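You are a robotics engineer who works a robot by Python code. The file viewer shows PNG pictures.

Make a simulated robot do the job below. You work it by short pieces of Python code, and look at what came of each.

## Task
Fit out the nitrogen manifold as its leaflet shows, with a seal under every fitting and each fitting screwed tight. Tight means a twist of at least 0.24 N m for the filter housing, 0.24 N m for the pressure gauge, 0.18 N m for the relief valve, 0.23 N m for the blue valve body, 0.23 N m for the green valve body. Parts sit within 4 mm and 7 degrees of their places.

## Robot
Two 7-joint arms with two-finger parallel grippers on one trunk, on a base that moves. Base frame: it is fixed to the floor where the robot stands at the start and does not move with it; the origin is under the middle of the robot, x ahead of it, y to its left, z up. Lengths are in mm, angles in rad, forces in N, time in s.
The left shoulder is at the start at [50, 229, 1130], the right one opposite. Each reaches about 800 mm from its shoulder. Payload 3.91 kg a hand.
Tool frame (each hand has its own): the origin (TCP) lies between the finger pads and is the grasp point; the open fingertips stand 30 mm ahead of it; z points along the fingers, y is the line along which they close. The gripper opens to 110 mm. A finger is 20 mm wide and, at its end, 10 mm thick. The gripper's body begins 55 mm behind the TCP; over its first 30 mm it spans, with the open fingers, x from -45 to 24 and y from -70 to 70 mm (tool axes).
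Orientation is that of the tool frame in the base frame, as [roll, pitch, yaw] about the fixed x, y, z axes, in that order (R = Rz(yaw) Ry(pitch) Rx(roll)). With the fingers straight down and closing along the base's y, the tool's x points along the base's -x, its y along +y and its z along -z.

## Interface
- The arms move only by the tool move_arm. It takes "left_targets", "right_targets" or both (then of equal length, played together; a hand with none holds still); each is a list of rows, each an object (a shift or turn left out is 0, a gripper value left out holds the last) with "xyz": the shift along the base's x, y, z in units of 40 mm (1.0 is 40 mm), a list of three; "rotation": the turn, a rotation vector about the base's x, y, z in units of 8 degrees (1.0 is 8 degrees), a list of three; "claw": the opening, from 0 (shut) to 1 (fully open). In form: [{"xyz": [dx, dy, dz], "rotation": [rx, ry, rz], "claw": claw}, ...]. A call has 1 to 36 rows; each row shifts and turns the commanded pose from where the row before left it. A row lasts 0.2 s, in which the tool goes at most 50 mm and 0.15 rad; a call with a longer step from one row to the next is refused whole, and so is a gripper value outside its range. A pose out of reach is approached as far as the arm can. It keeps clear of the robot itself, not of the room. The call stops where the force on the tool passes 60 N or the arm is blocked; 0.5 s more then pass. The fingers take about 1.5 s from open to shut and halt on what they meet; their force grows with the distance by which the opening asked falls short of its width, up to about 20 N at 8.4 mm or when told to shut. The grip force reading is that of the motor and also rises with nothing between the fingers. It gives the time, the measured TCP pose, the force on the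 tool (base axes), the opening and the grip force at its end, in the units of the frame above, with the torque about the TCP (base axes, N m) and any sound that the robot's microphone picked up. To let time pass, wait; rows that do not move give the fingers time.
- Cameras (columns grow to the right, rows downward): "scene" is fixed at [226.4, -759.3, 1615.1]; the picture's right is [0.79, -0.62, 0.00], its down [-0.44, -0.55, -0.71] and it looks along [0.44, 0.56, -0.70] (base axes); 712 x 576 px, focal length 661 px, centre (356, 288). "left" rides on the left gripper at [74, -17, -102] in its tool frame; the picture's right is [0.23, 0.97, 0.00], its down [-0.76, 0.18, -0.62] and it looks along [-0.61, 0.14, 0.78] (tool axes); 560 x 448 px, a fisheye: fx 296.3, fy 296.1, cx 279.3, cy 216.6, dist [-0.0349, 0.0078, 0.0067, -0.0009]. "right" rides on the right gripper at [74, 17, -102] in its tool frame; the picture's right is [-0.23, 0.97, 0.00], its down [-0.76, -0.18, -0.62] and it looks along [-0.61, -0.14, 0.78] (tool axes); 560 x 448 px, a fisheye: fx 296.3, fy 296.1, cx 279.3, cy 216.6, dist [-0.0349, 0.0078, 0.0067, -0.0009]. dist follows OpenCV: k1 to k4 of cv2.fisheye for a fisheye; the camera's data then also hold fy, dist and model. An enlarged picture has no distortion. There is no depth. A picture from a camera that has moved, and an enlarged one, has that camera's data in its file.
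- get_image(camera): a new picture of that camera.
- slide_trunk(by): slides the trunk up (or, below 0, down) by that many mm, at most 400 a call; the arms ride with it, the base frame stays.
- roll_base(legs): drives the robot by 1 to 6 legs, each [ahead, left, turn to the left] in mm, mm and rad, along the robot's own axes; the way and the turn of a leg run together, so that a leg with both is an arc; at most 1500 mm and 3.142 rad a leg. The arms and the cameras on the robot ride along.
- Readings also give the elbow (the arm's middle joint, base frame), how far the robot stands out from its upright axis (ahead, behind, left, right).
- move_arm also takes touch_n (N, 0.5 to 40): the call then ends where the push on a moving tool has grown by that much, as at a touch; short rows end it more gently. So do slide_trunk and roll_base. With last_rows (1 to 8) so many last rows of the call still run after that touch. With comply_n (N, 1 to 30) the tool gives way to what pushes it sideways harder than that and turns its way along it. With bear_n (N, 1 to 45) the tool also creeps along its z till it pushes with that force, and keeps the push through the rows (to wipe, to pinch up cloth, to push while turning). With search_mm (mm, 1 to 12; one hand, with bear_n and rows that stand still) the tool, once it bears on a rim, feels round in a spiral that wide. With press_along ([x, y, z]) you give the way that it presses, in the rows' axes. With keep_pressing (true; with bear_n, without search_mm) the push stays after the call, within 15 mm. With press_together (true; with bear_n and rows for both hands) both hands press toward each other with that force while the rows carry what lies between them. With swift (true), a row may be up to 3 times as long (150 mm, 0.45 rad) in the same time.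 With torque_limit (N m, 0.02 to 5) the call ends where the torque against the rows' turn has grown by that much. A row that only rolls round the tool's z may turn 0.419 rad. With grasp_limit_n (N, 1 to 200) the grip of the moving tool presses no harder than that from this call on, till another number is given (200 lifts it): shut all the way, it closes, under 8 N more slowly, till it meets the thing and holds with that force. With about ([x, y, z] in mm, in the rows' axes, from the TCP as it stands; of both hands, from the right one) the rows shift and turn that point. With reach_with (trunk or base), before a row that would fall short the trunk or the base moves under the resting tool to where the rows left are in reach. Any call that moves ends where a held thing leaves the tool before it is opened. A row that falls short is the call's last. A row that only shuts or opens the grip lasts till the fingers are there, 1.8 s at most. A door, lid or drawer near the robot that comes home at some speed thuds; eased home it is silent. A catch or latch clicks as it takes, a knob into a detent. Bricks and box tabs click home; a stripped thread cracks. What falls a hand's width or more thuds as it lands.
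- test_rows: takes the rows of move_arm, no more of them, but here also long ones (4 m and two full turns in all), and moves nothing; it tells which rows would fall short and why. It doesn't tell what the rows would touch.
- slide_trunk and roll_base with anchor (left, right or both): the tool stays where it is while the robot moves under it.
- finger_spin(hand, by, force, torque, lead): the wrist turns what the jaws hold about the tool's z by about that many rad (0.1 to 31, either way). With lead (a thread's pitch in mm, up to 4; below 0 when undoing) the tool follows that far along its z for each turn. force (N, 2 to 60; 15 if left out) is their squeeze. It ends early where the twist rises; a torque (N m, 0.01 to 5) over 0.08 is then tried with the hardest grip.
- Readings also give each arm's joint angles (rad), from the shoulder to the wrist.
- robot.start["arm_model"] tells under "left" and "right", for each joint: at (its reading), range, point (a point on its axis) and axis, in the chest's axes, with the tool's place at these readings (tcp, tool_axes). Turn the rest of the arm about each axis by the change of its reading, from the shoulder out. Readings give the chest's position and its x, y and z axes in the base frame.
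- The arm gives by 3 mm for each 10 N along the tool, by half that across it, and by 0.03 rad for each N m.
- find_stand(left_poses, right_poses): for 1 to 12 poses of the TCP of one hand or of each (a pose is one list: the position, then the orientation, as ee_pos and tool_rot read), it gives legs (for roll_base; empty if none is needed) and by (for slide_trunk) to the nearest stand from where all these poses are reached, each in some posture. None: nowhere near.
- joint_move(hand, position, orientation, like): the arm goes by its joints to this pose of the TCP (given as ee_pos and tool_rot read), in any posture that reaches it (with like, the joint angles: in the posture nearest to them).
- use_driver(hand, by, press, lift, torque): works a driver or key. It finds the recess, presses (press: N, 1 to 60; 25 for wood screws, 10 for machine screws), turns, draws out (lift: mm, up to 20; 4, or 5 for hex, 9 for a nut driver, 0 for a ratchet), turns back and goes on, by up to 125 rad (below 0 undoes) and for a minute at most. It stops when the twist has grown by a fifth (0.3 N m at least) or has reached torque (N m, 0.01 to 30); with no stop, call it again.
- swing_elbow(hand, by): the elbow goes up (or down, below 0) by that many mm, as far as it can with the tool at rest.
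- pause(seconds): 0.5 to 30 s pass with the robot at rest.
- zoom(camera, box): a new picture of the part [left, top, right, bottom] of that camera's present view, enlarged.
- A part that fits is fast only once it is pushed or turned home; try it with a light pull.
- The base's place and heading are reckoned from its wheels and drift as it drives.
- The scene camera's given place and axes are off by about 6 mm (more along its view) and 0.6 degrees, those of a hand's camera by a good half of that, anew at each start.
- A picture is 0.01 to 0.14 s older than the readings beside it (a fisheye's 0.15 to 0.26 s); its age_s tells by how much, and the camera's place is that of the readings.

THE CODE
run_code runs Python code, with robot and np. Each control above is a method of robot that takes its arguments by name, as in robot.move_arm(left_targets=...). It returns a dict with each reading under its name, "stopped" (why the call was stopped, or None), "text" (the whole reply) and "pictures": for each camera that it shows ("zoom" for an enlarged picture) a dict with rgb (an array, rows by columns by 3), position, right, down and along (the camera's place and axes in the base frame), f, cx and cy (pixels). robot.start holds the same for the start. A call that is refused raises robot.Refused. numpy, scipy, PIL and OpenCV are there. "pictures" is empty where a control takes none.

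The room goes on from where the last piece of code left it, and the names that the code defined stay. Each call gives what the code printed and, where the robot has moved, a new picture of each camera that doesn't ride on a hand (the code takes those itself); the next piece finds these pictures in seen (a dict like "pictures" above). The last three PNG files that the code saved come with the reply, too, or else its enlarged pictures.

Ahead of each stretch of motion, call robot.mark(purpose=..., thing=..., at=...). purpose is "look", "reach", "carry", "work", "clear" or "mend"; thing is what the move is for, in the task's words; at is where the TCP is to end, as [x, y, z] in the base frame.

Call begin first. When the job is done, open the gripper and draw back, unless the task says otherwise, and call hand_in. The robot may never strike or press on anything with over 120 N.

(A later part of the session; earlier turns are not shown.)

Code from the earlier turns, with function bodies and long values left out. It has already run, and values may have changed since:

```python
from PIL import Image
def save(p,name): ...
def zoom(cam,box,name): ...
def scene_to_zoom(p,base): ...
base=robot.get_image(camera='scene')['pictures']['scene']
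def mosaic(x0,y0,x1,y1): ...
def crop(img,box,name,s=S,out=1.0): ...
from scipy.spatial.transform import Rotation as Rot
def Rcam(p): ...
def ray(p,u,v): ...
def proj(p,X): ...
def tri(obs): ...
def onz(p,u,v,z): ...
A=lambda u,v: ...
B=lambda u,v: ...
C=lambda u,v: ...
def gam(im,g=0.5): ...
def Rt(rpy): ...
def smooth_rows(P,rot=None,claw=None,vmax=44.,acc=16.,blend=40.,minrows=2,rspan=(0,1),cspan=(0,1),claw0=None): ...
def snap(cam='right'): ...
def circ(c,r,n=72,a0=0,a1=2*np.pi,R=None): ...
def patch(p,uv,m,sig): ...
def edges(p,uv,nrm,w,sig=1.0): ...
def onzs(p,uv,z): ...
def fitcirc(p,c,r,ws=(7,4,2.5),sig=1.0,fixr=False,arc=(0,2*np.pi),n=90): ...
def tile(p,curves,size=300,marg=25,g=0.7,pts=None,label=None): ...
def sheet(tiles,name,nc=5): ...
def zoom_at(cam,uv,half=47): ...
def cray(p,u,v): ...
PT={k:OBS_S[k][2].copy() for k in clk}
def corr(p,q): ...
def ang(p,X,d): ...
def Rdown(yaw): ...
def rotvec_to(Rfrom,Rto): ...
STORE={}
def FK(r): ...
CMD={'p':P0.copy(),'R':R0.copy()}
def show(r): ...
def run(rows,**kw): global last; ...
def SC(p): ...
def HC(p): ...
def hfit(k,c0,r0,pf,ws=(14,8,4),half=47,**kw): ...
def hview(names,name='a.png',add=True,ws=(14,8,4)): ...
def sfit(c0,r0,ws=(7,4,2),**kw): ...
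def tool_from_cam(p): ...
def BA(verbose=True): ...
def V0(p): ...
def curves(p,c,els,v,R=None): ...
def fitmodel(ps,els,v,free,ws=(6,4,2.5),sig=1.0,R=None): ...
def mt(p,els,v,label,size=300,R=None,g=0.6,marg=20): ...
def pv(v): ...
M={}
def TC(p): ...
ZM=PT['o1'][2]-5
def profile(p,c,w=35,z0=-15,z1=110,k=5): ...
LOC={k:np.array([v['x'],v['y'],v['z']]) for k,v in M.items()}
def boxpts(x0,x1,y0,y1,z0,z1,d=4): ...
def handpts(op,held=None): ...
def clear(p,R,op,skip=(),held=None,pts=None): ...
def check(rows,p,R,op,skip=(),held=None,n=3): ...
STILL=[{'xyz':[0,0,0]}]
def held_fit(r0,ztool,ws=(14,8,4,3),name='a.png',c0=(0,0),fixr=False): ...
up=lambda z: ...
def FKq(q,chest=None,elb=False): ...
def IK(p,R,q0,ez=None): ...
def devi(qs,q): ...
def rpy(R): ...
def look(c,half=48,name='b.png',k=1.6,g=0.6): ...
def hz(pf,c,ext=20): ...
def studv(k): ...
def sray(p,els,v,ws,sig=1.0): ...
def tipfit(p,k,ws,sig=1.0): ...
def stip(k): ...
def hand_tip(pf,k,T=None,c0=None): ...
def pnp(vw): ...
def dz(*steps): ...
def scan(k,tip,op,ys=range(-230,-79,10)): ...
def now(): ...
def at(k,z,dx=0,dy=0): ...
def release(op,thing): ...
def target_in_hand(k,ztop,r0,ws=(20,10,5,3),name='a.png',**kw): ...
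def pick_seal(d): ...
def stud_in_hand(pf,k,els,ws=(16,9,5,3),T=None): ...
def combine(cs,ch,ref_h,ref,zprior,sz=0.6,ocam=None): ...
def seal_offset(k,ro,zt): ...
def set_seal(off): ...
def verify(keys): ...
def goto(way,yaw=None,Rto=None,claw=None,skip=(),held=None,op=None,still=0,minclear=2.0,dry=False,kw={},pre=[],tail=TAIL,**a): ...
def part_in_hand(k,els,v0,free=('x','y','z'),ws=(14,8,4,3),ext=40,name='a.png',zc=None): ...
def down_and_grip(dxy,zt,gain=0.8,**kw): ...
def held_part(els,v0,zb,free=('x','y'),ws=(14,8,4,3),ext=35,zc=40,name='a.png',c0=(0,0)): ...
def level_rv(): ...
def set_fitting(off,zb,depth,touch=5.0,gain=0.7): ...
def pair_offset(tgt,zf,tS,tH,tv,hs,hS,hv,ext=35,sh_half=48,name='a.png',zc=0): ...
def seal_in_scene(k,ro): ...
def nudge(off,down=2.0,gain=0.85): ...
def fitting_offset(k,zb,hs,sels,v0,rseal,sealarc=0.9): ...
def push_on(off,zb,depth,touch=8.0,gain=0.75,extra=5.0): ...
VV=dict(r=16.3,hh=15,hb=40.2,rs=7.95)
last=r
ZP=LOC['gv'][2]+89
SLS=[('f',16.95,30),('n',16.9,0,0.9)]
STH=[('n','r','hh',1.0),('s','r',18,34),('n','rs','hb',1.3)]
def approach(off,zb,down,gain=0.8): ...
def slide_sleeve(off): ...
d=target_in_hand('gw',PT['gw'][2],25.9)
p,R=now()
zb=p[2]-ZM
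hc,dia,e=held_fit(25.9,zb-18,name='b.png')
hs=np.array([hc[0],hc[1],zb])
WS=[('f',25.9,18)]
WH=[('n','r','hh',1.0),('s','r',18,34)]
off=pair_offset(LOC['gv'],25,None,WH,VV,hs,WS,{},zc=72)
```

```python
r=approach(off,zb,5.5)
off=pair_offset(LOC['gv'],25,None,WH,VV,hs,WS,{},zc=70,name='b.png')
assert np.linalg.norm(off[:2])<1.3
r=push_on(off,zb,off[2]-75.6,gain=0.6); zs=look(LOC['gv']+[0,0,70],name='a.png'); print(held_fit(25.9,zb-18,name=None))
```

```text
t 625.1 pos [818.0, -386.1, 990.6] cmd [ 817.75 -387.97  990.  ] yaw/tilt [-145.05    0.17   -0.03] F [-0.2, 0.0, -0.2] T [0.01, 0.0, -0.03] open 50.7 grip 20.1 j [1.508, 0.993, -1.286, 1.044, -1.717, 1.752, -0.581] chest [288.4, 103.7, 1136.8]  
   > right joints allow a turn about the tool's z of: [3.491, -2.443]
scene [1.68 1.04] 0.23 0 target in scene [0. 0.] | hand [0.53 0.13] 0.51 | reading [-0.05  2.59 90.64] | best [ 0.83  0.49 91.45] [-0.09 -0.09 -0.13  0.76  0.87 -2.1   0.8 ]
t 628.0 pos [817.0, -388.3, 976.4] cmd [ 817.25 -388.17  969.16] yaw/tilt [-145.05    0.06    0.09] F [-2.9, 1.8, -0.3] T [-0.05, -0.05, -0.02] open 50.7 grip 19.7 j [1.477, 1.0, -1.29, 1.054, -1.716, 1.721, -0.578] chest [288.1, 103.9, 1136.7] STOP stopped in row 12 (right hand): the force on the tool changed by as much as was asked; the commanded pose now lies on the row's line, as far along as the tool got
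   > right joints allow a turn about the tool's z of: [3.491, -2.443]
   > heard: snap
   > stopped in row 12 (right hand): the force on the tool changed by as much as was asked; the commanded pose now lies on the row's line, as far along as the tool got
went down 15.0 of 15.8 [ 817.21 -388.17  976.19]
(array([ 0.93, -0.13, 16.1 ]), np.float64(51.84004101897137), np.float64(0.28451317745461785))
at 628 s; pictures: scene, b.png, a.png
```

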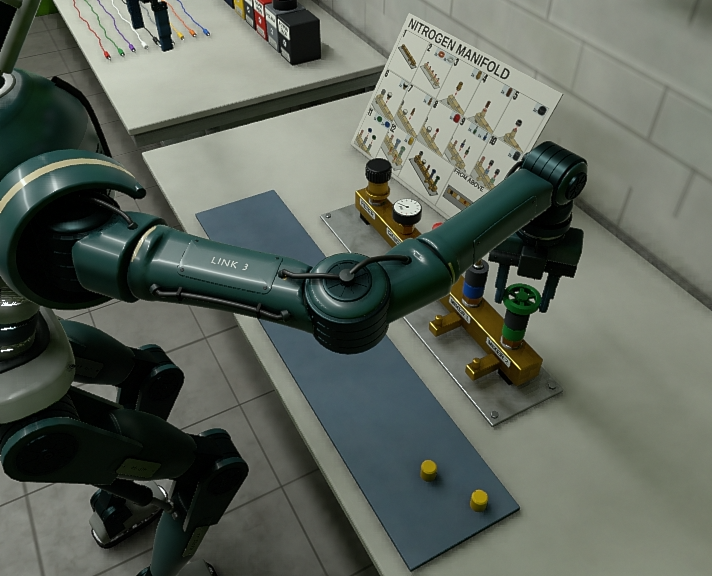

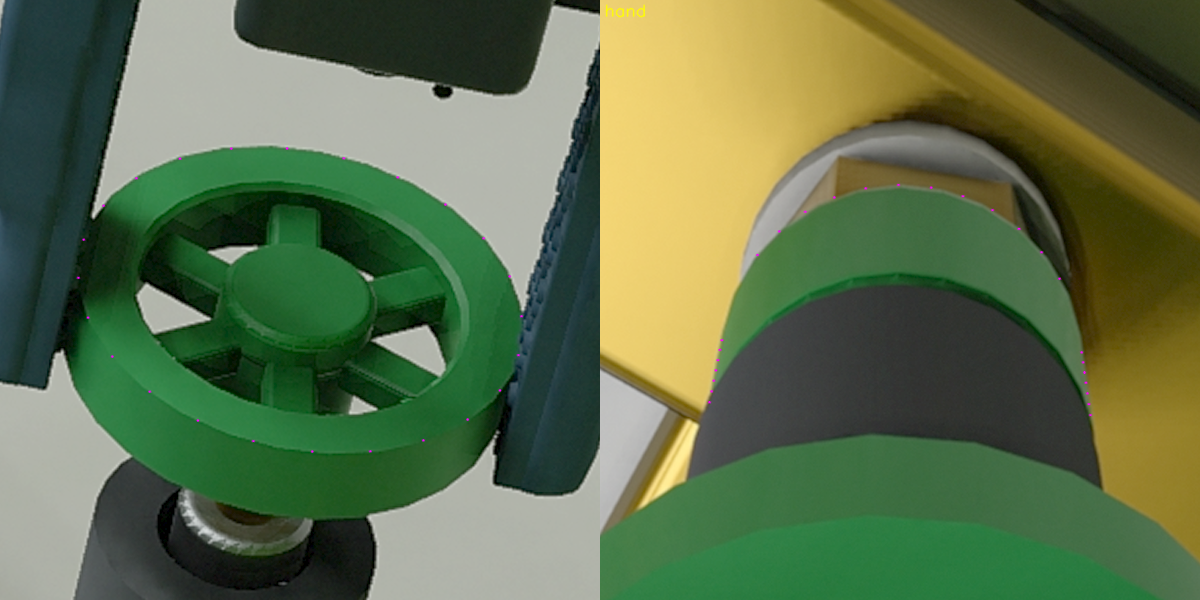

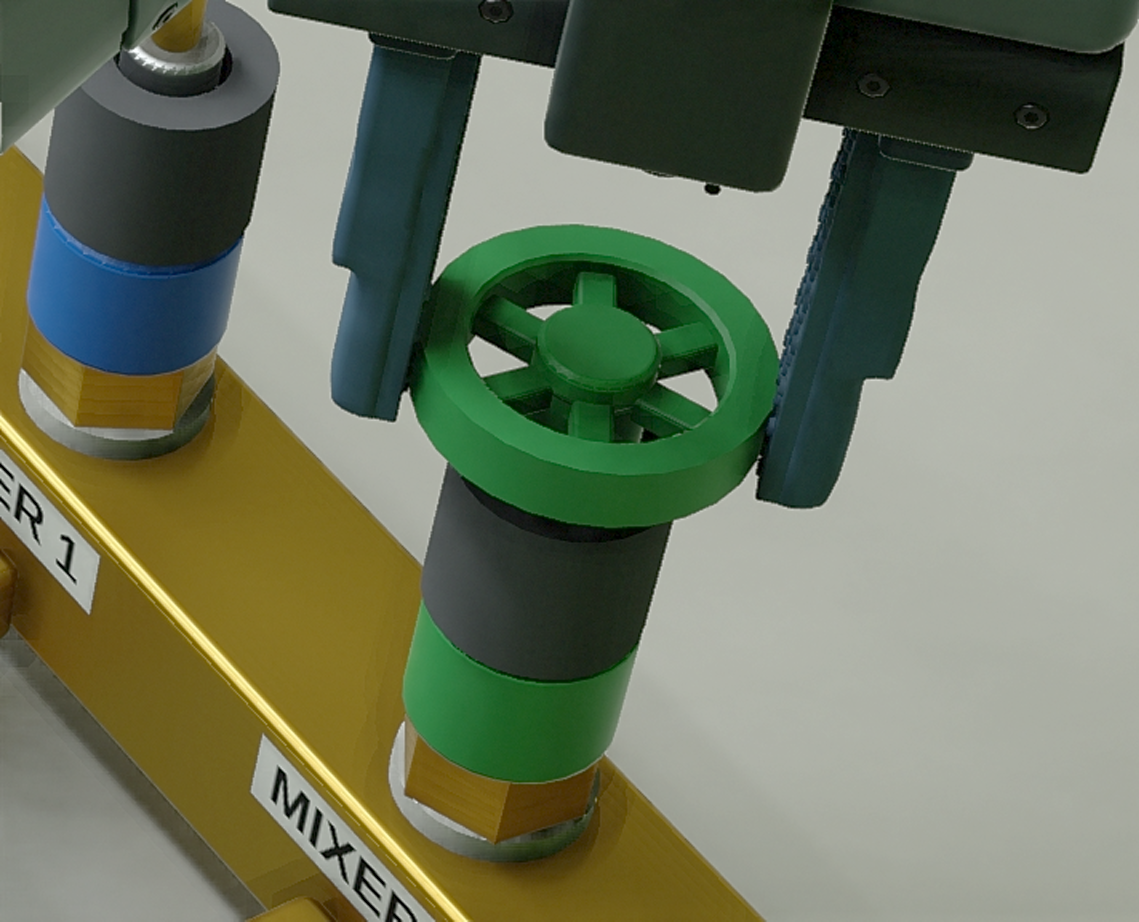

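```python
LOC['gw']=LOC['gv']+[0,0,75.6]
release(66,'green handwheel')
robot.mark(purpose='reach',thing='blue handwheel',at=at('bw',ZM+34))
r=goto([up(1015),at('bw',940),at('bw',ZM+18+30+4)],yaw=-155,claw=66/110,skip=('bar',),blend=[18,40])
d=target_in_hand('bw',PT['bw'][2],25.9); print(d)
```

```text
t 628.6 pos [817.1, -388.4, 975.2] cmd [ 817.25 -388.17  969.16] yaw/tilt [-145.05    0.06    0.09] F [0.6, -0.2, 0.1] T [0.03, -0.01, 0.0] open 65.9 grip 0.0 j [1.473, 1.002, -1.288, 1.058, -1.716, 1.717, -0.576] chest [288.3, 103.7, 1136.8]  
   > right joints allow a turn about the tool's z of: [3.491, -2.443]
20 rows {'gw': 5.1, 'bw': 7.9, 's2': 18.6, 'gv': 21.5, 's1': 34.4} 
t 632.7 pos [643.9, 6.9, 859.7] cmd [644.01   7.83 859.58] yaw/tilt [-154.96    0.34    0.03] F [0.2, 0.5, -0.3] T [0.01, 0.02, -0.02] open 65.9 grip 0.0 j [1.223, 0.607, -1.48, 2.08, -1.88, 1.611, 1.011] chest [290.0, 103.5, 1132.1]  
   > right joints allow a turn about the tool's z of: [2.094, -4.014]
bw seen vs known [1.36 0.37] scaled [ 0.69  0.26 -1.22] dia 51.34 err 0.26 tool [645.1    6.93 859.56]
[ -0.4    1.15 -35.21]
at 633 s; pictures: scene, a.png
```

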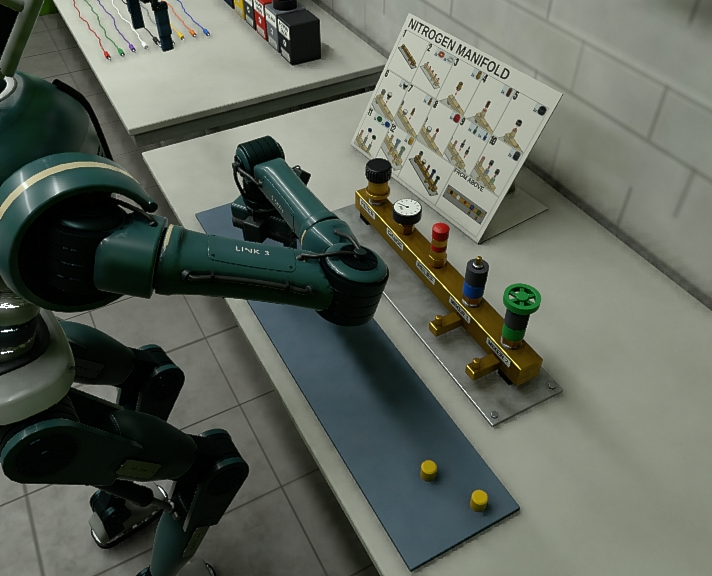

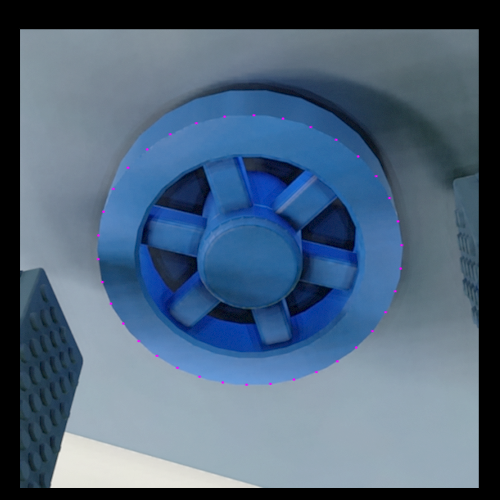

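```python
r=down_and_grip(d[:2],ZM+34.5,gain=0.7); p,R=now(); zb=p[2]-ZM; print(p,zb)
hc,dia,e=held_fit(25.9,zb-18,name='b.png'); print(hc,dia,e); hs=np.array([hc[0],hc[1],zb])
assert 47<last['right_opening']<54
robot.mark(purpose='carry',thing='blue handwheel onto the blue valve',at=at('bv',LOC['bv'][2]+76+zb))
r=goto([up(965),at('bv',ZP+50+zb),at('bv',ZP+6+zb)],yaw=-142,skip=('bw',),held=(26,zb),blend=[60,22],minclear=3)
off=pair_offset(LOC['bv'],25,None,WH,VV,hs,WS,{},zc=72)
```

```text
t 634.8 pos [643.8, 8.5, 841.1] cmd [644.5    8.02 842.08] yaw/tilt [-154.73   -0.4    -0.03] F [0.7, -0.9, 0.1] T [-0.02, -0.02, 0.0] open 50.9 grip 20.2 j [1.194, 0.604, -1.504, 2.056, -1.909, 1.585, 0.995] chest [290.0, 103.5, 1132.1]  
   > right joints allow a turn about the tool's z of: [2.094, -4.014]
[644.21   7.63 841.49] 33.91195330398921
[ 0.74 -0.03 15.91] 51.73161133282936 0.32622010796329753
19 rows {'bv': 11.2, 's1': 24.8, 'gw': 45.4, 'red': 49.1, 's2': 61.3} 
t 638.9 pos [835.2, -287.9, 995.7] cmd [ 834.57 -289.88  995.31] yaw/tilt [-142.36    0.17    0.15] F [0.6, 0.3, 0.3] T [0.01, -0.05, -0.01] open 50.9 grip 19.7 j [1.539, 0.895, -1.335, 1.213, -1.667, 1.758, -0.354] chest [289.8, 102.6, 1132.6]  
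   > right joints allow a turn about the tool's z of: [3.316, -2.618]
scene [2.48 1.45] 0.56 0 target in scene [0. 0.] | hand [ 0.56 -0.02] 0.44 | reading [ 0.72  1.69 94.78] | best [ 1.08  0.35 95.5 ] [-0.06 -0.06 -0.02  0.49  0.36 -1.34  0.72]
at 639 s; pictures: scene, b.png, a.png
```

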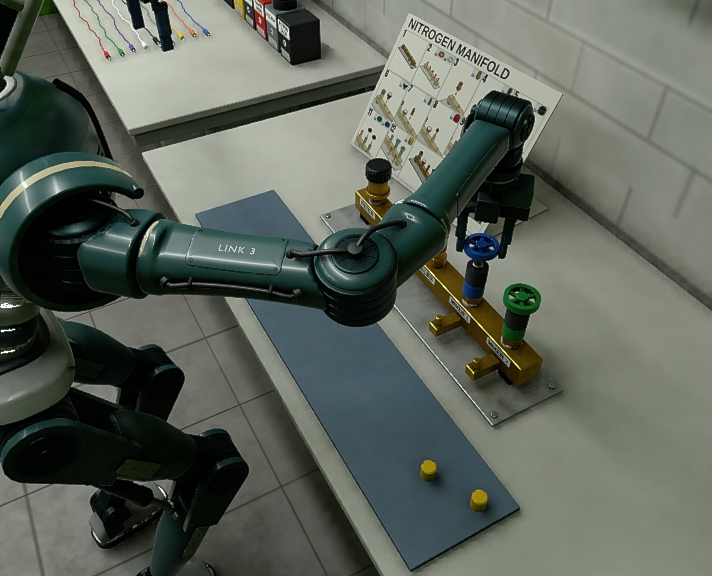

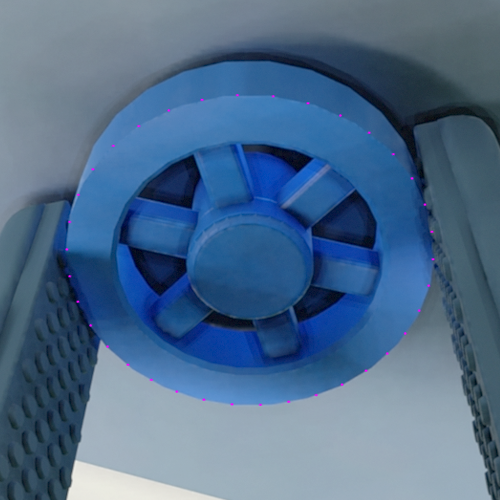

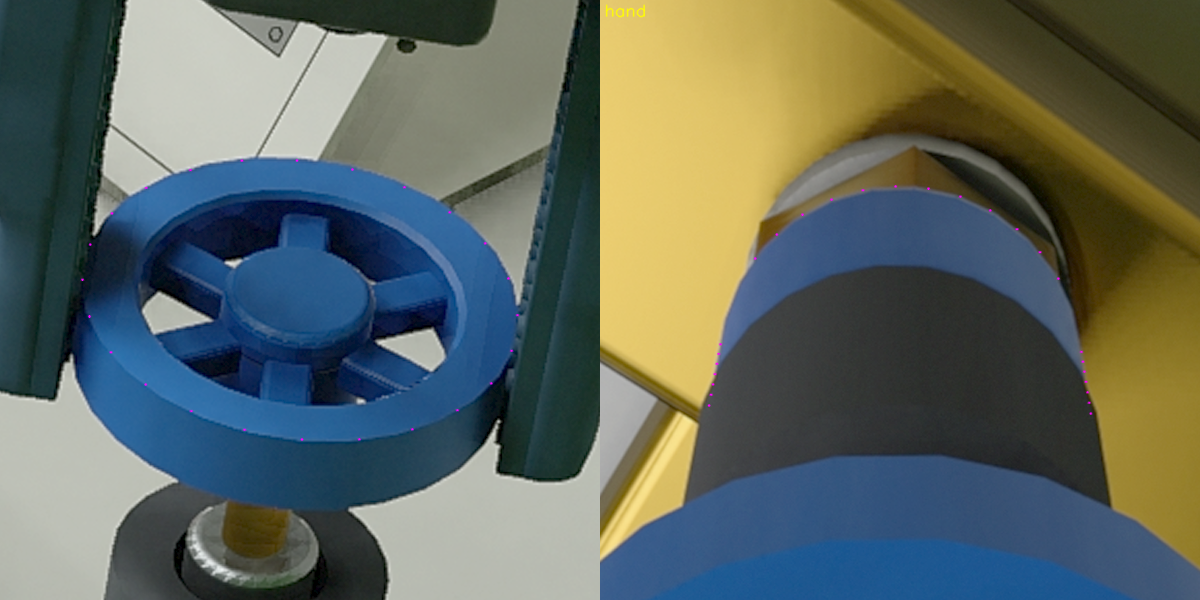

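```python
r=push_on(off,zb,off[2]-75.6,gain=0.7); zs=look(LOC['bv']+[0,0,70],name='a.png'); print(held_fit(25.9,zb-18,name=None))
```

```text
t 642.3 pos [832.7, -288.8, 975.7] cmd [ 833.9  -290.13  970.41] yaw/tilt [-142.01    0.11    0.03] F [-2.2, 0.9, 1.3] T [-0.02, 0.03, -0.01] open 50.9 grip 20.2 j [1.501, 0.904, -1.34, 1.222, -1.672, 1.719, -0.36] chest [289.3, 103.0, 1132.5] STOP stopped in row 14 (right hand): the force on the tool changed by as much as was asked; the commanded pose now lies on the row's line, as far along as the tool got
   > right joints allow a turn about the tool's z of: [3.316, -2.618]
   > heard: snap
   > stopped in row 14 (right hand): the force on the tool changed by as much as was asked; the commanded pose now lies on the row's line, as far along as the tool got
went down 19.1 of 19.9 [ 833.48 -289.54  975.99]
(array([ 0.75, -0.09, 15.91]), np.float64(51.84735195013535), np.float64(0.3689911629689939))
at 642 s; pictures: scene, a.png
```

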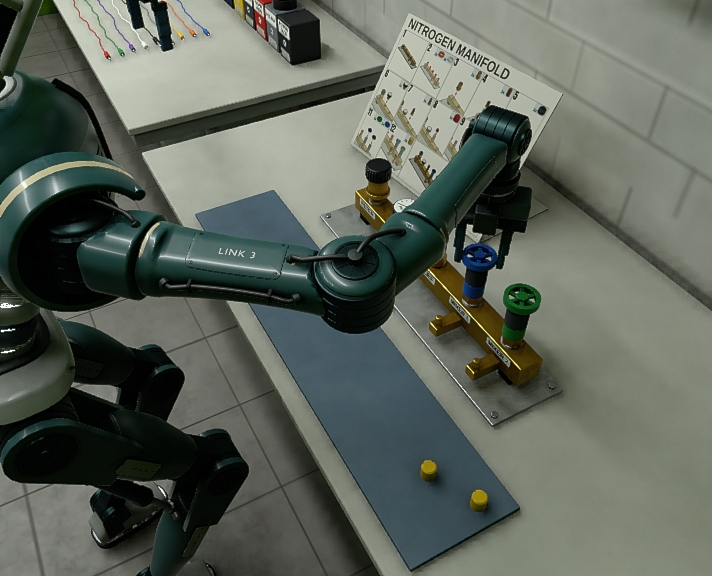

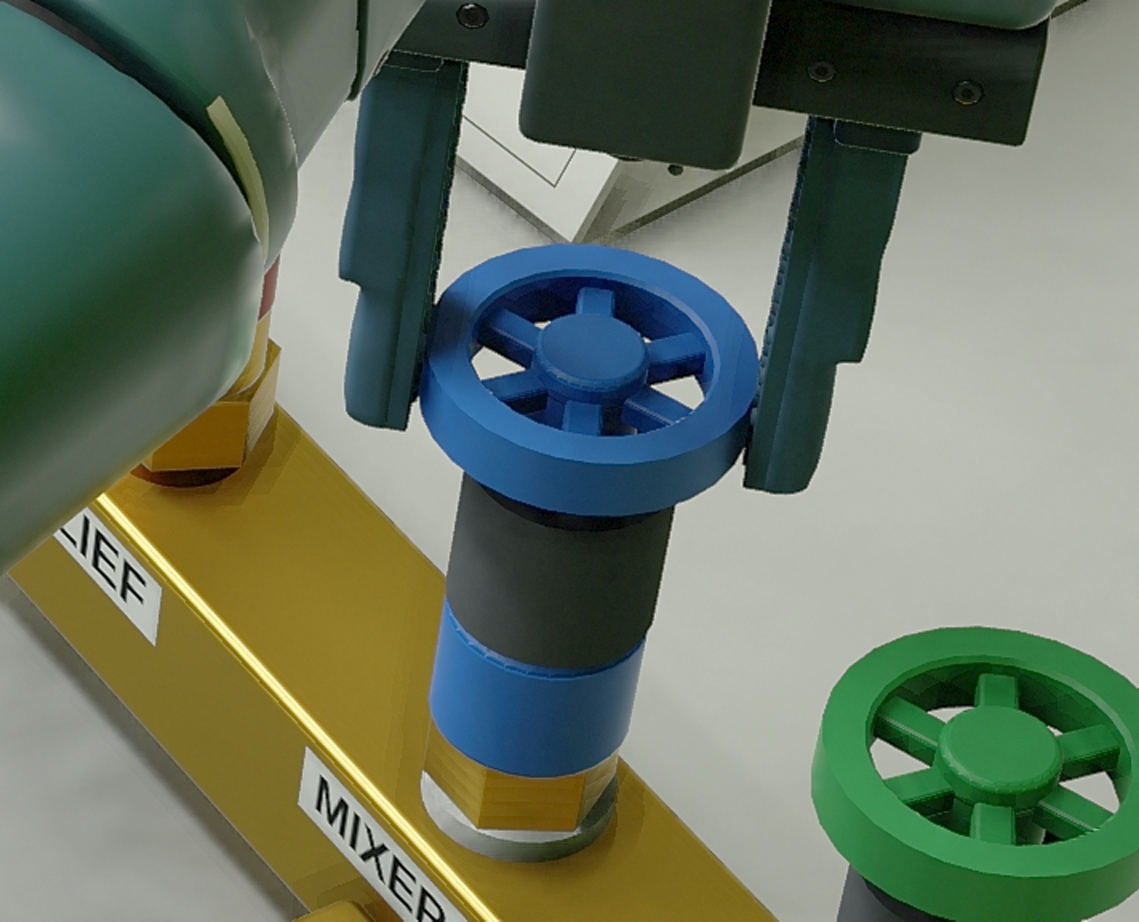

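```python
LOC['bw']=LOC['bv']+[0,0,75.6]
BODY=np.vstack([boxpts(-25,25,-70,70,-100,-55,3),boxpts(-45,-24,-22,22,-125,-60,3),boxpts(55,110,-5,40,-130,-88,5),boxpts(-45,45,-45,45,-130,-100,5)])
def Rtilt(yaw,T): return Rdown(yaw)@Rot.from_euler('y',T,degrees=True).as_matrix()
def tcp_for(c,R,up_=0): return np.array(c)+[0,0,13+up_]-22*R[:,2]
T=[]
for k in ['O1','O2']:
    ps=SC(zoom_at('scene',proj(SC(base),LOC[k])[0],48)); els=[('f','r-ch','h'),('n','r',0),('s','r',1,'h-ch-1')]
    v=fitmodel([ps,V0(STORE[k])],els,M[k],['x','y','z'],ws=(5,3,2)); print(k,pv(v),np.array([v['x'],v['y'],v['z']])-LOC[k]); LOC[k]=np.array([v['x'],v['y'],v['z']]); T.append(mt(ps,els,v,k,marg=50))
print(LOC['O1']-LOC['S4'],LOC['O2']-LOC['S5'])
sheet(T,'a.png',2)
for k in ['O1','O2']:
  for tl in (8,11,14):
    out=[]
    for y in (-160,-150,-145,-140):
        R=Rtilt(y,tl); out.append((y,round(min(min(clear(tcp_for(LOC[k],R,u),R,32,skip=(k,)).values()) for u in range(0,130,12)),1)))
    print(k,tl,out)
R=Rtilt(-148,12); print(clear(tcp_for(LOC['O1'],R),R,32))
verify(['y1','y2'])
```

```text
O1 {'x': 773.35, 'y': -279.99, 'z': 839.72, 'h': 16.2, 'r': 5.95, 'ch': 1.7, 'err': 0.48} [-0.41 -0.28 -0.09]
O2 {'x': 757.44, 'y': -378.86, 'z': 839.91, 'h': 16.2, 'r': 5.95, 'ch': 1.7, 'err': 0.49} [-0.57 -0.16 -0.03]
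[-61.36   9.82 -22.38] [-61.51   9.88 -22.19]
O1 8 [(-160, 8.8), (-150, 8.1), (-145, 4.4), (-140, 0.5)]
O1 11 [(-160, 10.7), (-150, 10.7), (-145, 8.6), (-140, 4.7)]
O1 14 [(-160, 12.3), (-150, 11.5), (-145, 10.4), (-140, 8.9)]
O2 8 [(-160, 9.0), (-150, 8.0), (-145, 4.4), (-140, 0.5)]
O2 11 [(-160, 10.9), (-150, 10.9), (-145, 8.6), (-140, 4.7)]
O2 14 [(-160, 12.5), (-150, 11.7), (-145, 10.6), (-140, 8.9)]
{'S3': 93.91054411916852, 'S4': 31.575628915221266, 'S5': 59.92767659646115, 'O1': 10.002209971850284, 'O2': 63.14797523217849, 'bv': 18.54684917128619, 'gv': 36.065604248967624, 'rel': 59.83089399872776, 'red': 45.18161584511764, 'w1': 24.791542807701273, 'w3': 65.41370485722886, 'o2': 90.04451546140575, 'gw': 20.33282291785244, 'bw': 11.256011678980713, 's2': 29.332813361884917, 's1': 21.2431651387011, 'bar': 11.200424024757538}
match {'y1': 0.92, 'y2': 0.98}
at 642 s; pictures: a.png
```

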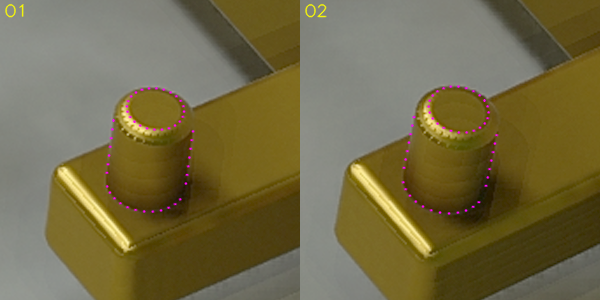

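```python
RY=Rtilt(-148,12)
release(66,'blue handwheel')
robot.mark(purpose='reach',thing='yellow cap',at=tcp_for(LOC['y1'],RY).tolist())
g=tcp_for(LOC['y1'],RY)
r=goto([up(1020),[g[0],g[1],960],g+[0,0,22]],Rto=RY,claw=35/110,op=66,skip=('bar',),blend=[18,45],cspan=(0.25,1),rspan=(0.2,0.9))
YL=[('s','r',3,16),('n','r-0.1',0.2,1.1),('n','r-0.1','hs',1.0)]
d,v=part_in_hand('y1',YL,dict(r=10.5,hs=20.3),ext=25,free=('x','y','r','hs'))
```

```text
t 642.9 pos [834.3, -289.0, 974.7] cmd [ 833.9  -290.13  970.41] yaw/tilt [-142.13    0.11    0.03] F [0.4, 0.6, -0.1] T [0.04, 0.03, -0.04] open 66.0 grip 0.0 j [1.499, 0.902, -1.34, 1.218, -1.672, 1.716, -0.361] chest [289.6, 102.7, 1132.6]  
   > right joints allow a turn about the tool's z of: [3.316, -2.618]
17 rows {'bw': 6.9, 'gw': 12.4, 's1': 19.4, 'y2': 21.4, 'y1': 22.7} 
t 646.6 pos [589.2, -457.4, 864.7] cmd [ 590.18 -458.79  864.1 ] yaw/tilt [-148.2    12.15   -0.09] F [-0.2, -0.1, -0.4] T [-0.02, -0.01, 0.0] open 35.0 grip 0.0 j [1.223, 1.841, -1.567, 1.747, -1.388, 1.066, -0.723] chest [289.1, 103.2, 1128.3]  
   > right joints allow a turn about the tool's z of: [3.665, -2.269]
y1 fixed z [0.09 1.25 0.  ] free [-0.02  1.23  0.  ] {'hs': 19.78, 'err': 0.1} | rel tool [  4.47   3.84 -57.44] by reading [  4.53   1.77 -57.11]
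at 647 s; pictures: scene, a.png
```

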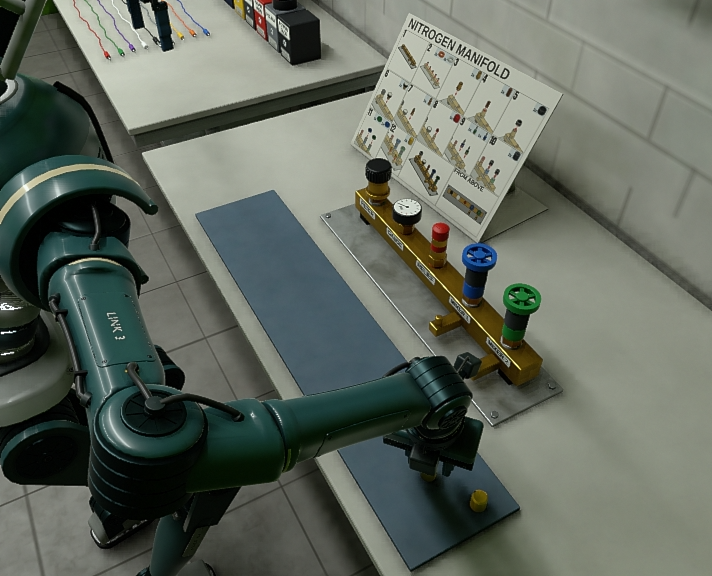

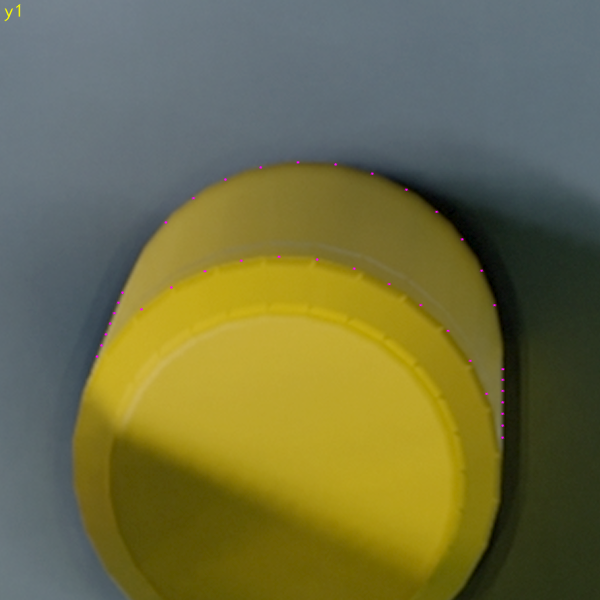

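```python
YV=dict(r=v['r'],hs=v['hs'])
def grip_yellow(d):
    p,R=now(); dxy=0.7*(d[:2]-22*RY[:2,2]); h=p[2]-(ZM+35); rv=rotvec_to(R,RY); w=np.array([0.2,0.35,0.3,0.15])
    rows=[{'xyz':[dxy[0]/80*(i<2),dxy[1]/80*(i<2),-h*w[i]/40],'rotation':(rv/np.radians(8)/2*(i<2)).tolist()} for i in range(4)]+STILL+[{'claw':0.0}]
    CMD['p']=p.copy(); return run(rows)
def held_yellow(k,name='b.png'):
    _,pf=snap(); t,R=tool_from_cam(pf); p,_=now(); z=ZM+(t-p)[2]; c0=np.r_[(t+22*R[:,2])[:2],z]
    ph=hz(pf,c0+[0,0,12],25); els=[('n','r-0.1',0.2,0.9),('n','r-0.1','hs',0.9)]
    v=fitmodel([ph],els,{**YV,'x':c0[0],'y':c0[1],'z':z},['x','y'],ws=(16,8,4,3),sig=1.5); Image.fromarray(mt(ph,els,v,'held',size=500,marg=110)).save(name)
    print('held err',v['err']); return R.T@(np.array([v['x'],v['y'],z])-t),R
r=grip_yellow(d); hs,Rg=held_yellow('y1'); print(hs,Rg@hs,Rot.from_matrix(Rg@RY.T).as_rotvec()*57.3)
assert 17<last['right_opening']<23
def carry_yellow(k,o):
    g=LOC[o]-RY@hs; robot.mark(purpose='carry',thing='yellow cap onto the outlet',at=g.tolist())
    zb=-(RY@hs)[2]
    return goto([up(900),[g[0]-25,g[1]+4,925],[g[0],g[1],920],g+[0,0,16.2+6]],Rto=RY,skip=(k,),held=(13,zb+1),blend=[40,20,14],minclear=2,tail=(6,5,3,1,0))
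r=carry_yellow('y1','O1')
OH=[('n','r',0,1.2),('s','r',1,10)]; OV=dict(r=5.95); YS=[('n','r-0.1',0.2,1.0),('n','r-0.1','hs',0.9)]
off=pair_offset(LOC['O1'],4,None,OH,OV,hs,YS,YV,zc=15,ext=25)
```

```text
t 648.5 pos [590.6, -457.2, 843.0] cmd [ 589.94 -457.15  842.58] yaw/tilt [-148.2    12.15   -0.09] F [0.7, 0.1, 0.1] T [0.0, -0.03, -0.02] open 20.2 grip 20.0 j [1.196, 1.812, -1.611, 1.728, -1.389, 0.997, -0.724] chest [289.1, 103.2, 1128.3]  
   > right joints allow a turn about the tool's z of: [3.665, -2.269]
held err 0.24356752161800616
[-3.54 -0.1  34.86] [  3.09   2.17 -34.83] [ 0.15  0.13 -0.22]
15 rows {'O1': 4.3, 'bw': 11.5, 'bar': 16.2, 'gw': 20.2, 'bv': 21.9} 
t 651.6 pos [768.2, -280.1, 896.9] cmd [ 770.19 -282.09  896.75] yaw/tilt [-147.63   12.15    0.49] F [0.5, 0.4, -0.4] T [-0.02, 0.0, 0.02] open 20.1 grip 20.6 j [1.246, 1.225, -1.325, 1.682, -1.665, 1.312, -0.126] chest [288.4, 103.8, 1133.6]  
   > right joints allow a turn about the tool's z of: [3.142, -2.793]
scene [-0.87 -0.64] 0.51 0 target in scene [0. 0.] | hand [ 0.11 -0.66] 0.41 | reading [-1.76  0.87 22.29] | best [-0.36 -0.35 21.92] [ 0.35 -0.51 -0.95  1.13  1.4  -1.22 -0.37]
at 652 s; pictures: scene, b.png, a.png
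```

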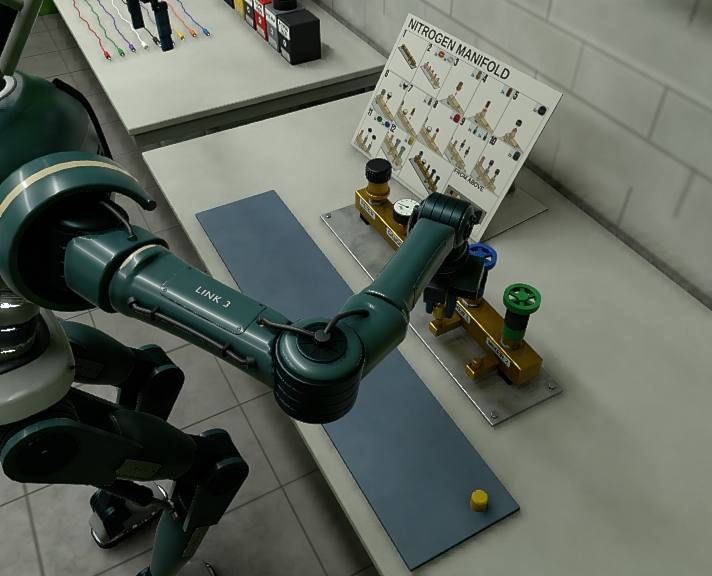

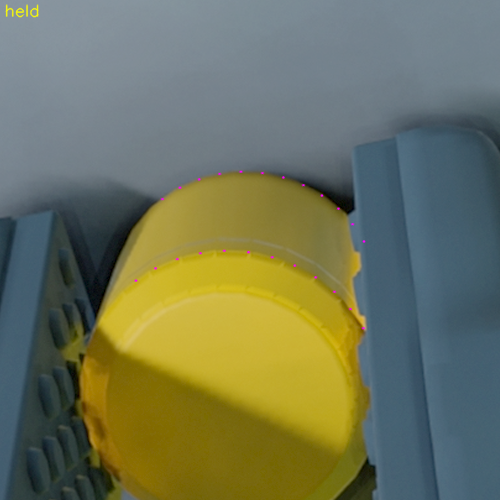

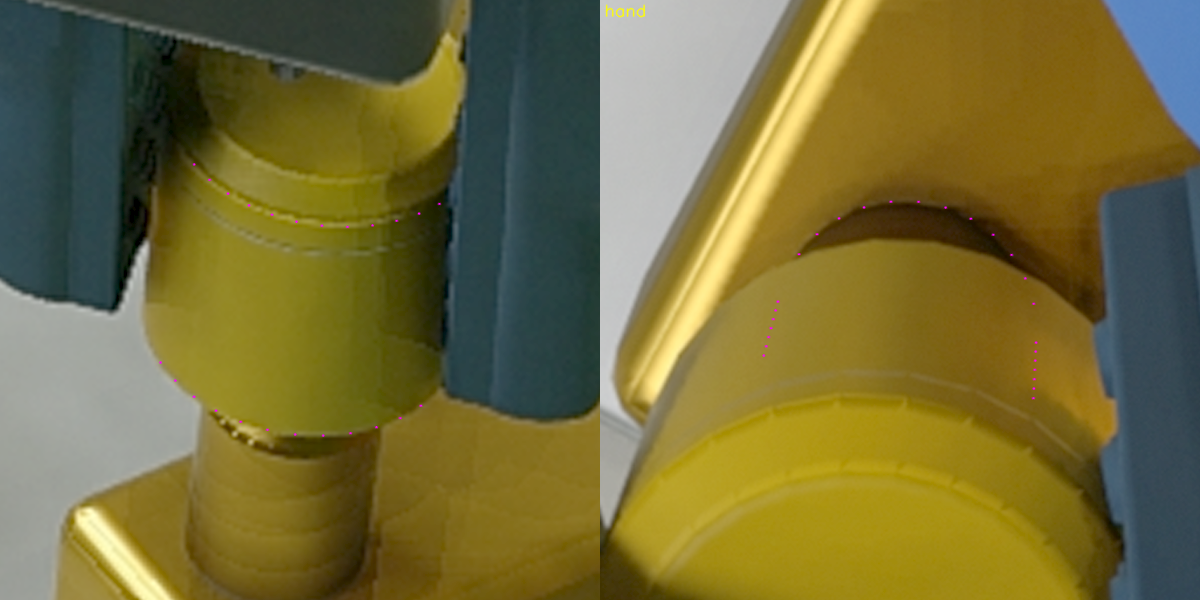

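```python
def push_yellow(off,gain=0.7):
    p,R=now(); rest=off[2]+5-5; n=int(np.ceil(rest/2.2))
    rows=[{'xyz':[-gain*off[0]/40,-gain*off[1]/40,-1.0/40]}]+dz(-2,-2)+dz(*[-rest/n]*n)+STILL
    r=run(rows,touch_n=8.0); p2=now()[0]; print('went down',round(p[2]-p2[2],1),'of',round(off[2],1)); return r
r=push_yellow(off); zs=look(LOC['O1']+[0,0,12],name='a.png')
```

```text
t 655.0 pos [769.4, -280.8, 875.2] cmd [ 770.45 -281.84  869.83] yaw/tilt [-147.63   12.15    0.49] F [0.3, 1.4, 0.6] T [-0.03, 0.02, -0.01] open 20.1 grip 20.0 j [1.204, 1.215, -1.337, 1.665, -1.684, 1.262, -0.133] chest [288.4, 103.9, 1133.5] STOP stopped in row 14 (right hand): the force on the tool changed by as much as was asked; the commanded pose now lies on the row's line, as far along as the tool got
   > right joints allow a turn about the tool's z of: [3.142, -2.793]
   > stopped in row 14 (right hand): the force on the tool changed by as much as was asked; the commanded pose now lies on the row's line, as far along as the tool got
went down 22.2 of 21.9
at 655 s; pictures: scene, a.png
```

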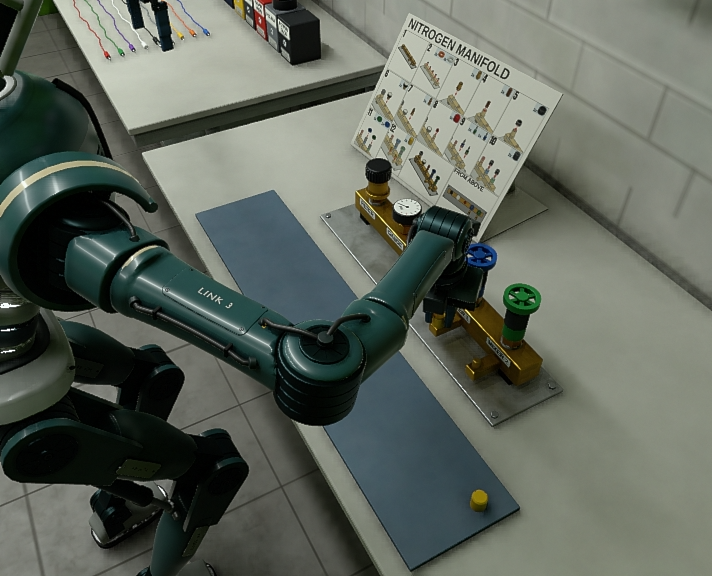

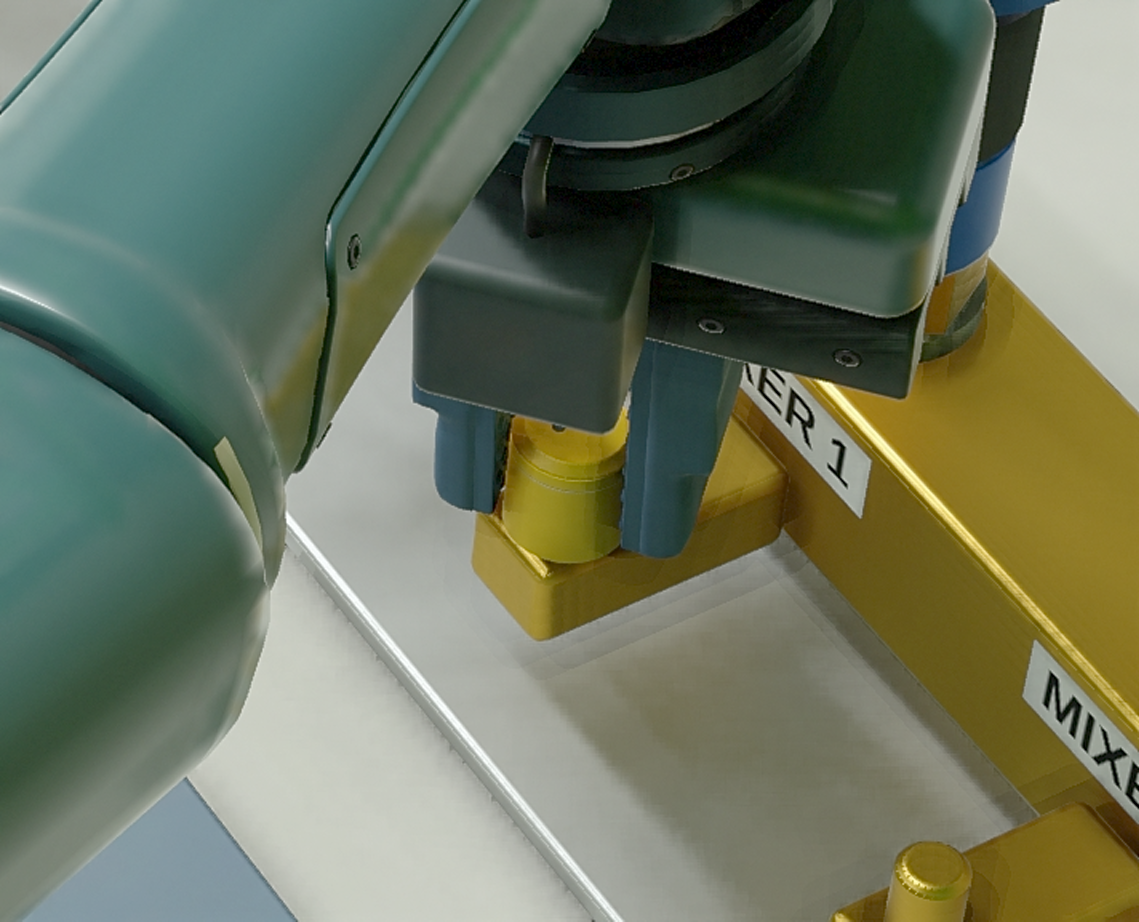

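```python
robot.mark(purpose='work',thing='press the yellow cap home',at=now()[0].tolist())
z0=now()[0][2]
r=run(dz(-2,-2,-1.5,-1.5,-1,-1)+STILL*2,touch_n=18.0); print(now()[0][2]-z0,r.get('right_mean force'))
zs=look(LOC['O1']+[0,0,12],name='a.png')
print(pv(fitmodel([zs],YS,{**YV,'x':LOC['O1'][0],'y':LOC['O1'][1],'z':LOC['O1'][2]},['z'],ws=(6,4,2))),LOC['O1'])
```

```text
t 656.8 pos [769.3, -280.8, 874.9] cmd [ 770.45 -281.84  860.83] yaw/tilt [-147.57   12.61    0.49] F [-3.5, 0.0, 17.1] T [0.08, 0.09, -0.03] open 20.1 grip 19.9 j [1.197, 1.216, -1.335, 1.663, -1.686, 1.248, -0.134] chest [288.5, 103.9, 1133.2]  
   > right joints allow a turn about the tool's z of: [3.142, -2.793]
   > heard: snap
-0.479075094304676 [-3.12, 0.01, 17.29]
{'r': 10.52, 'hs': 19.78, 'x': 773.35, 'y': -279.99, 'z': 838.98, 'err': 0.43} [ 773.35 -279.99  839.72]
at 657 s; pictures: scene, a.png
```

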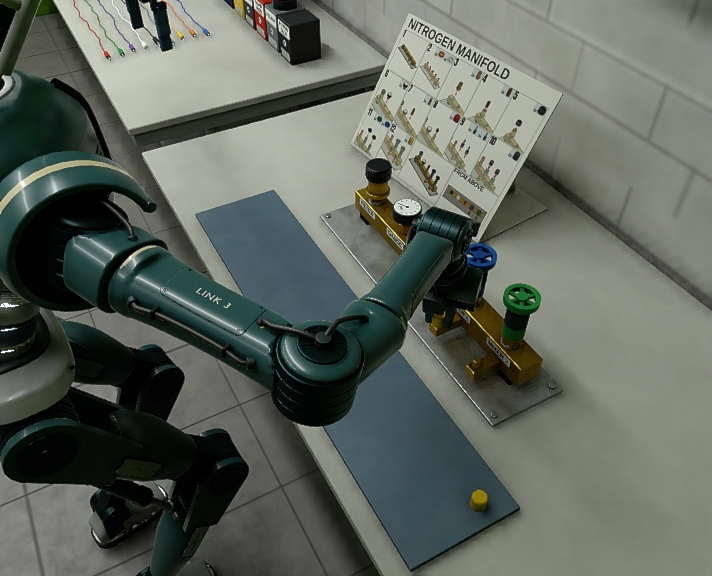

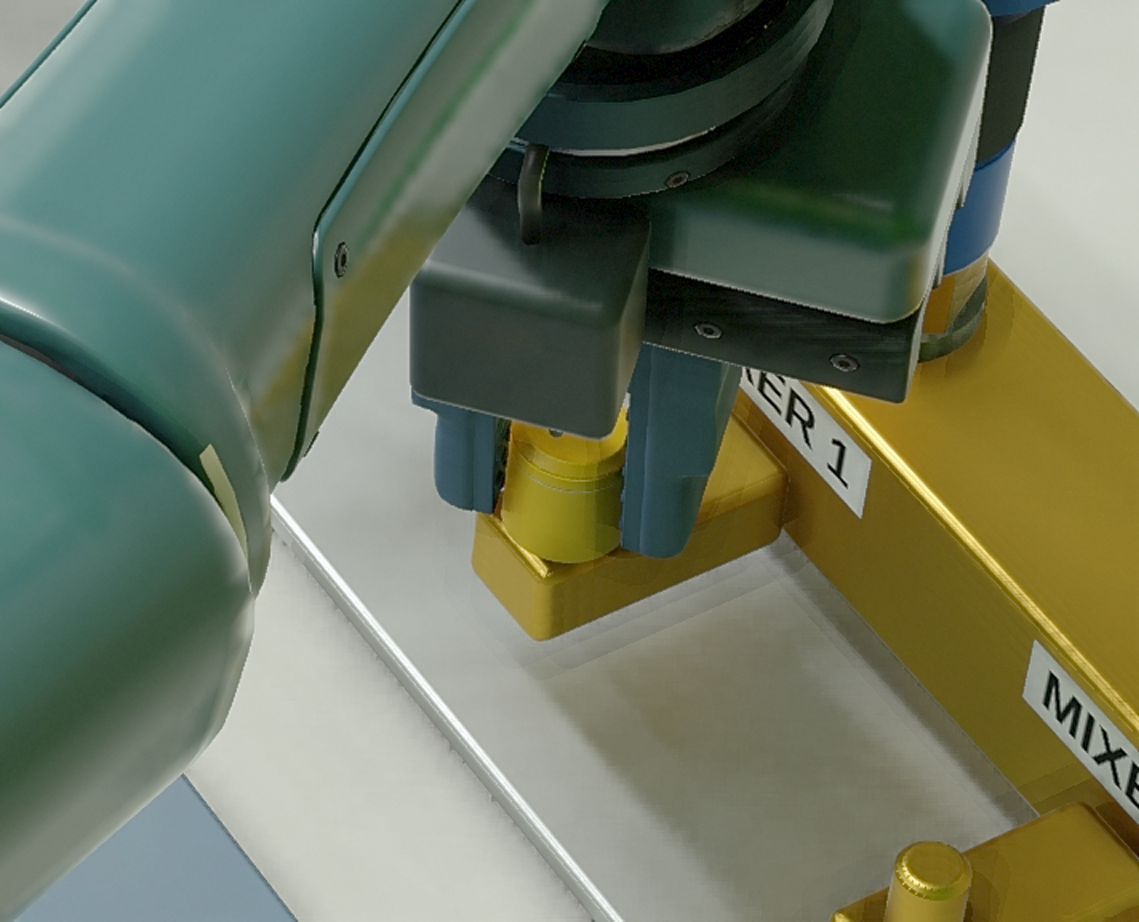

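```python
LOC['y1']=LOC['O1'].copy()
robot.mark(purpose='clear',thing='yellow cap',at=(now()[0]+[0,0,40]).tolist())
r=run(dz(4.5,4.5)+[{'claw':33/110}])
ps=SC(zoom_at('scene',proj(SC(base),LOC['y2']+[0,0,12])[0],48)); v=fitmodel([ps],YL,{**YV,'x':LOC['y2'][0],'y':LOC['y2'][1],'z':ZM},['x','y']); print(np.array([v['x'],v['y']])-LOC['y2'][:2],v['err'])
g=tcp_for(LOC['y2'],RY); robot.mark(purpose='reach',thing='second yellow cap',at=g.tolist())
r=goto([up(915),[g[0],g[1],925],g+[0,0,22]],Rto=RY,claw=35/110,skip=('bar',),blend=[14,35])
d,v=part_in_hand('y2',YL,YV,ext=25,free=('x','y'))
```

```text
t 657.7 pos [769.0, -280.4, 873.3] cmd [ 770.45 -281.84  869.83] yaw/tilt [-147.57   12.49    0.38] F [-0.2, -0.2, 0.2] T [0.0, -0.02, -0.01] open 33.0 grip 0.1 j [1.197, 1.216, -1.333, 1.667, -1.686, 1.251, -0.131] chest [288.5, 103.8, 1132.8]  
   > right joints allow a turn about the tool's z of: [3.142, -2.793]
[0.21 0.13] 0.25614262234101276
16 rows {'y1': 5.6, 'y2': 7.8, 'O1': 10.2, 'bw': 12.1, 'gw': 15.0} 
t 661.0 pos [614.0, -532.3, 863.3] cmd [ 612.38 -531.31  864.1 ] yaw/tilt [-147.74   11.75    0.26] F [-0.1, 0.4, 0.6] T [-0.01, 0.03, 0.0] open 34.9 grip 0.1 j [1.045, 1.7, -1.407, 1.375, -1.251, 1.112, -0.983] chest [288.6, 103.7, 1132.9]  
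   > right joints allow a turn about the tool's z of: [4.014, -1.92]
y2 fixed z [1.1  1.14 0.  ] free [1.1  1.12 0.  ] {'err': 0.63} | rel tool [  3.13   4.74 -55.34] by reading [  2.3    3.03 -55.57]
at 661 s; pictures: scene, a.png
```

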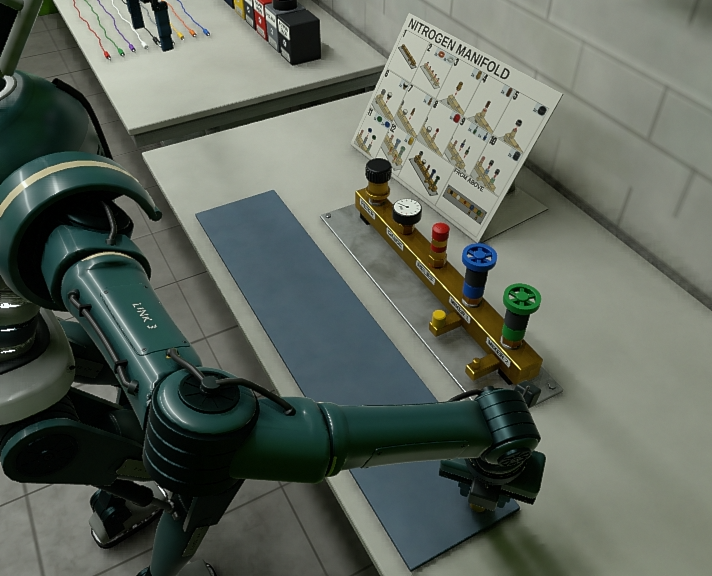

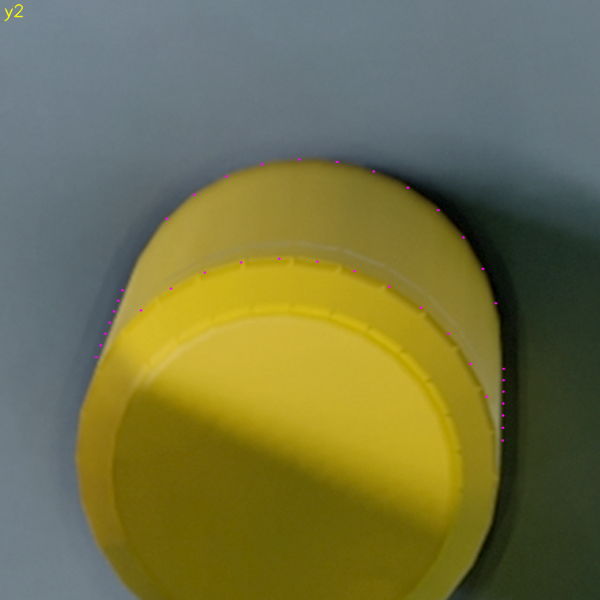

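```python
r=grip_yellow(d); hs,Rg=held_yellow('y2'); print(hs,Rg@hs,Rot.from_matrix(Rg@RY.T).as_rotvec()*57.3)
assert 17<last['right_opening']<23
r=carry_yellow('y2','O2')
OH=[('n','r',0,0.9)]
off=pair_offset(LOC['O2'],2,None,OH,OV,hs,YS,YV,zc=15,ext=25)
```

```text
t 662.8 pos [611.8, -530.0, 842.8] cmd [ 613.44 -530.29  842.58] yaw/tilt [-148.14   12.2     0.03] F [-0.1, -0.7, 0.3] T [-0.03, 0.01, 0.01] open 20.2 grip 19.5 j [1.018, 1.682, -1.443, 1.363, -1.222, 1.047, -0.993] chest [288.6, 103.8, 1132.9]  
   > right joints allow a turn about the tool's z of: [4.014, -1.92]
held err 0.18468729421454338
[-3.3  -0.05 35.78] [  3.61   2.34 -35.68] [ 0.12 -0.1  -0.25]
14 rows {'O2': 4.5, 'gw': 11.9, 'bar': 17.1, 'gv': 22.3, 'w3': 24.7} 
t 665.7 pos [754.0, -380.3, 899.7] cmd [ 753.9  -381.14  897.8 ] yaw/tilt [-147.86   11.92    0.09] F [0.0, -0.1, -1.0] T [-0.01, -0.02, 0.01] open 20.2 grip 19.7 j [1.136, 1.337, -1.199, 1.494, -1.576, 1.321, -0.44] chest [289.1, 103.1, 1135.4]  
   > right joints allow a turn about the tool's z of: [3.316, -2.443]
scene [ 0.69 -1.93] 0.39 0 target in scene [0. 0.] | hand [-0.18 -1.09] 0.93 | reading [-0.12 -0.23 23.44] | best [ 0.3  -1.73 23.4 ] [-0.97  1.74  1.32 -2.16  0.42 -1.5  -0.04]
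at 666 s; pictures: scene, b.png, a.png
```

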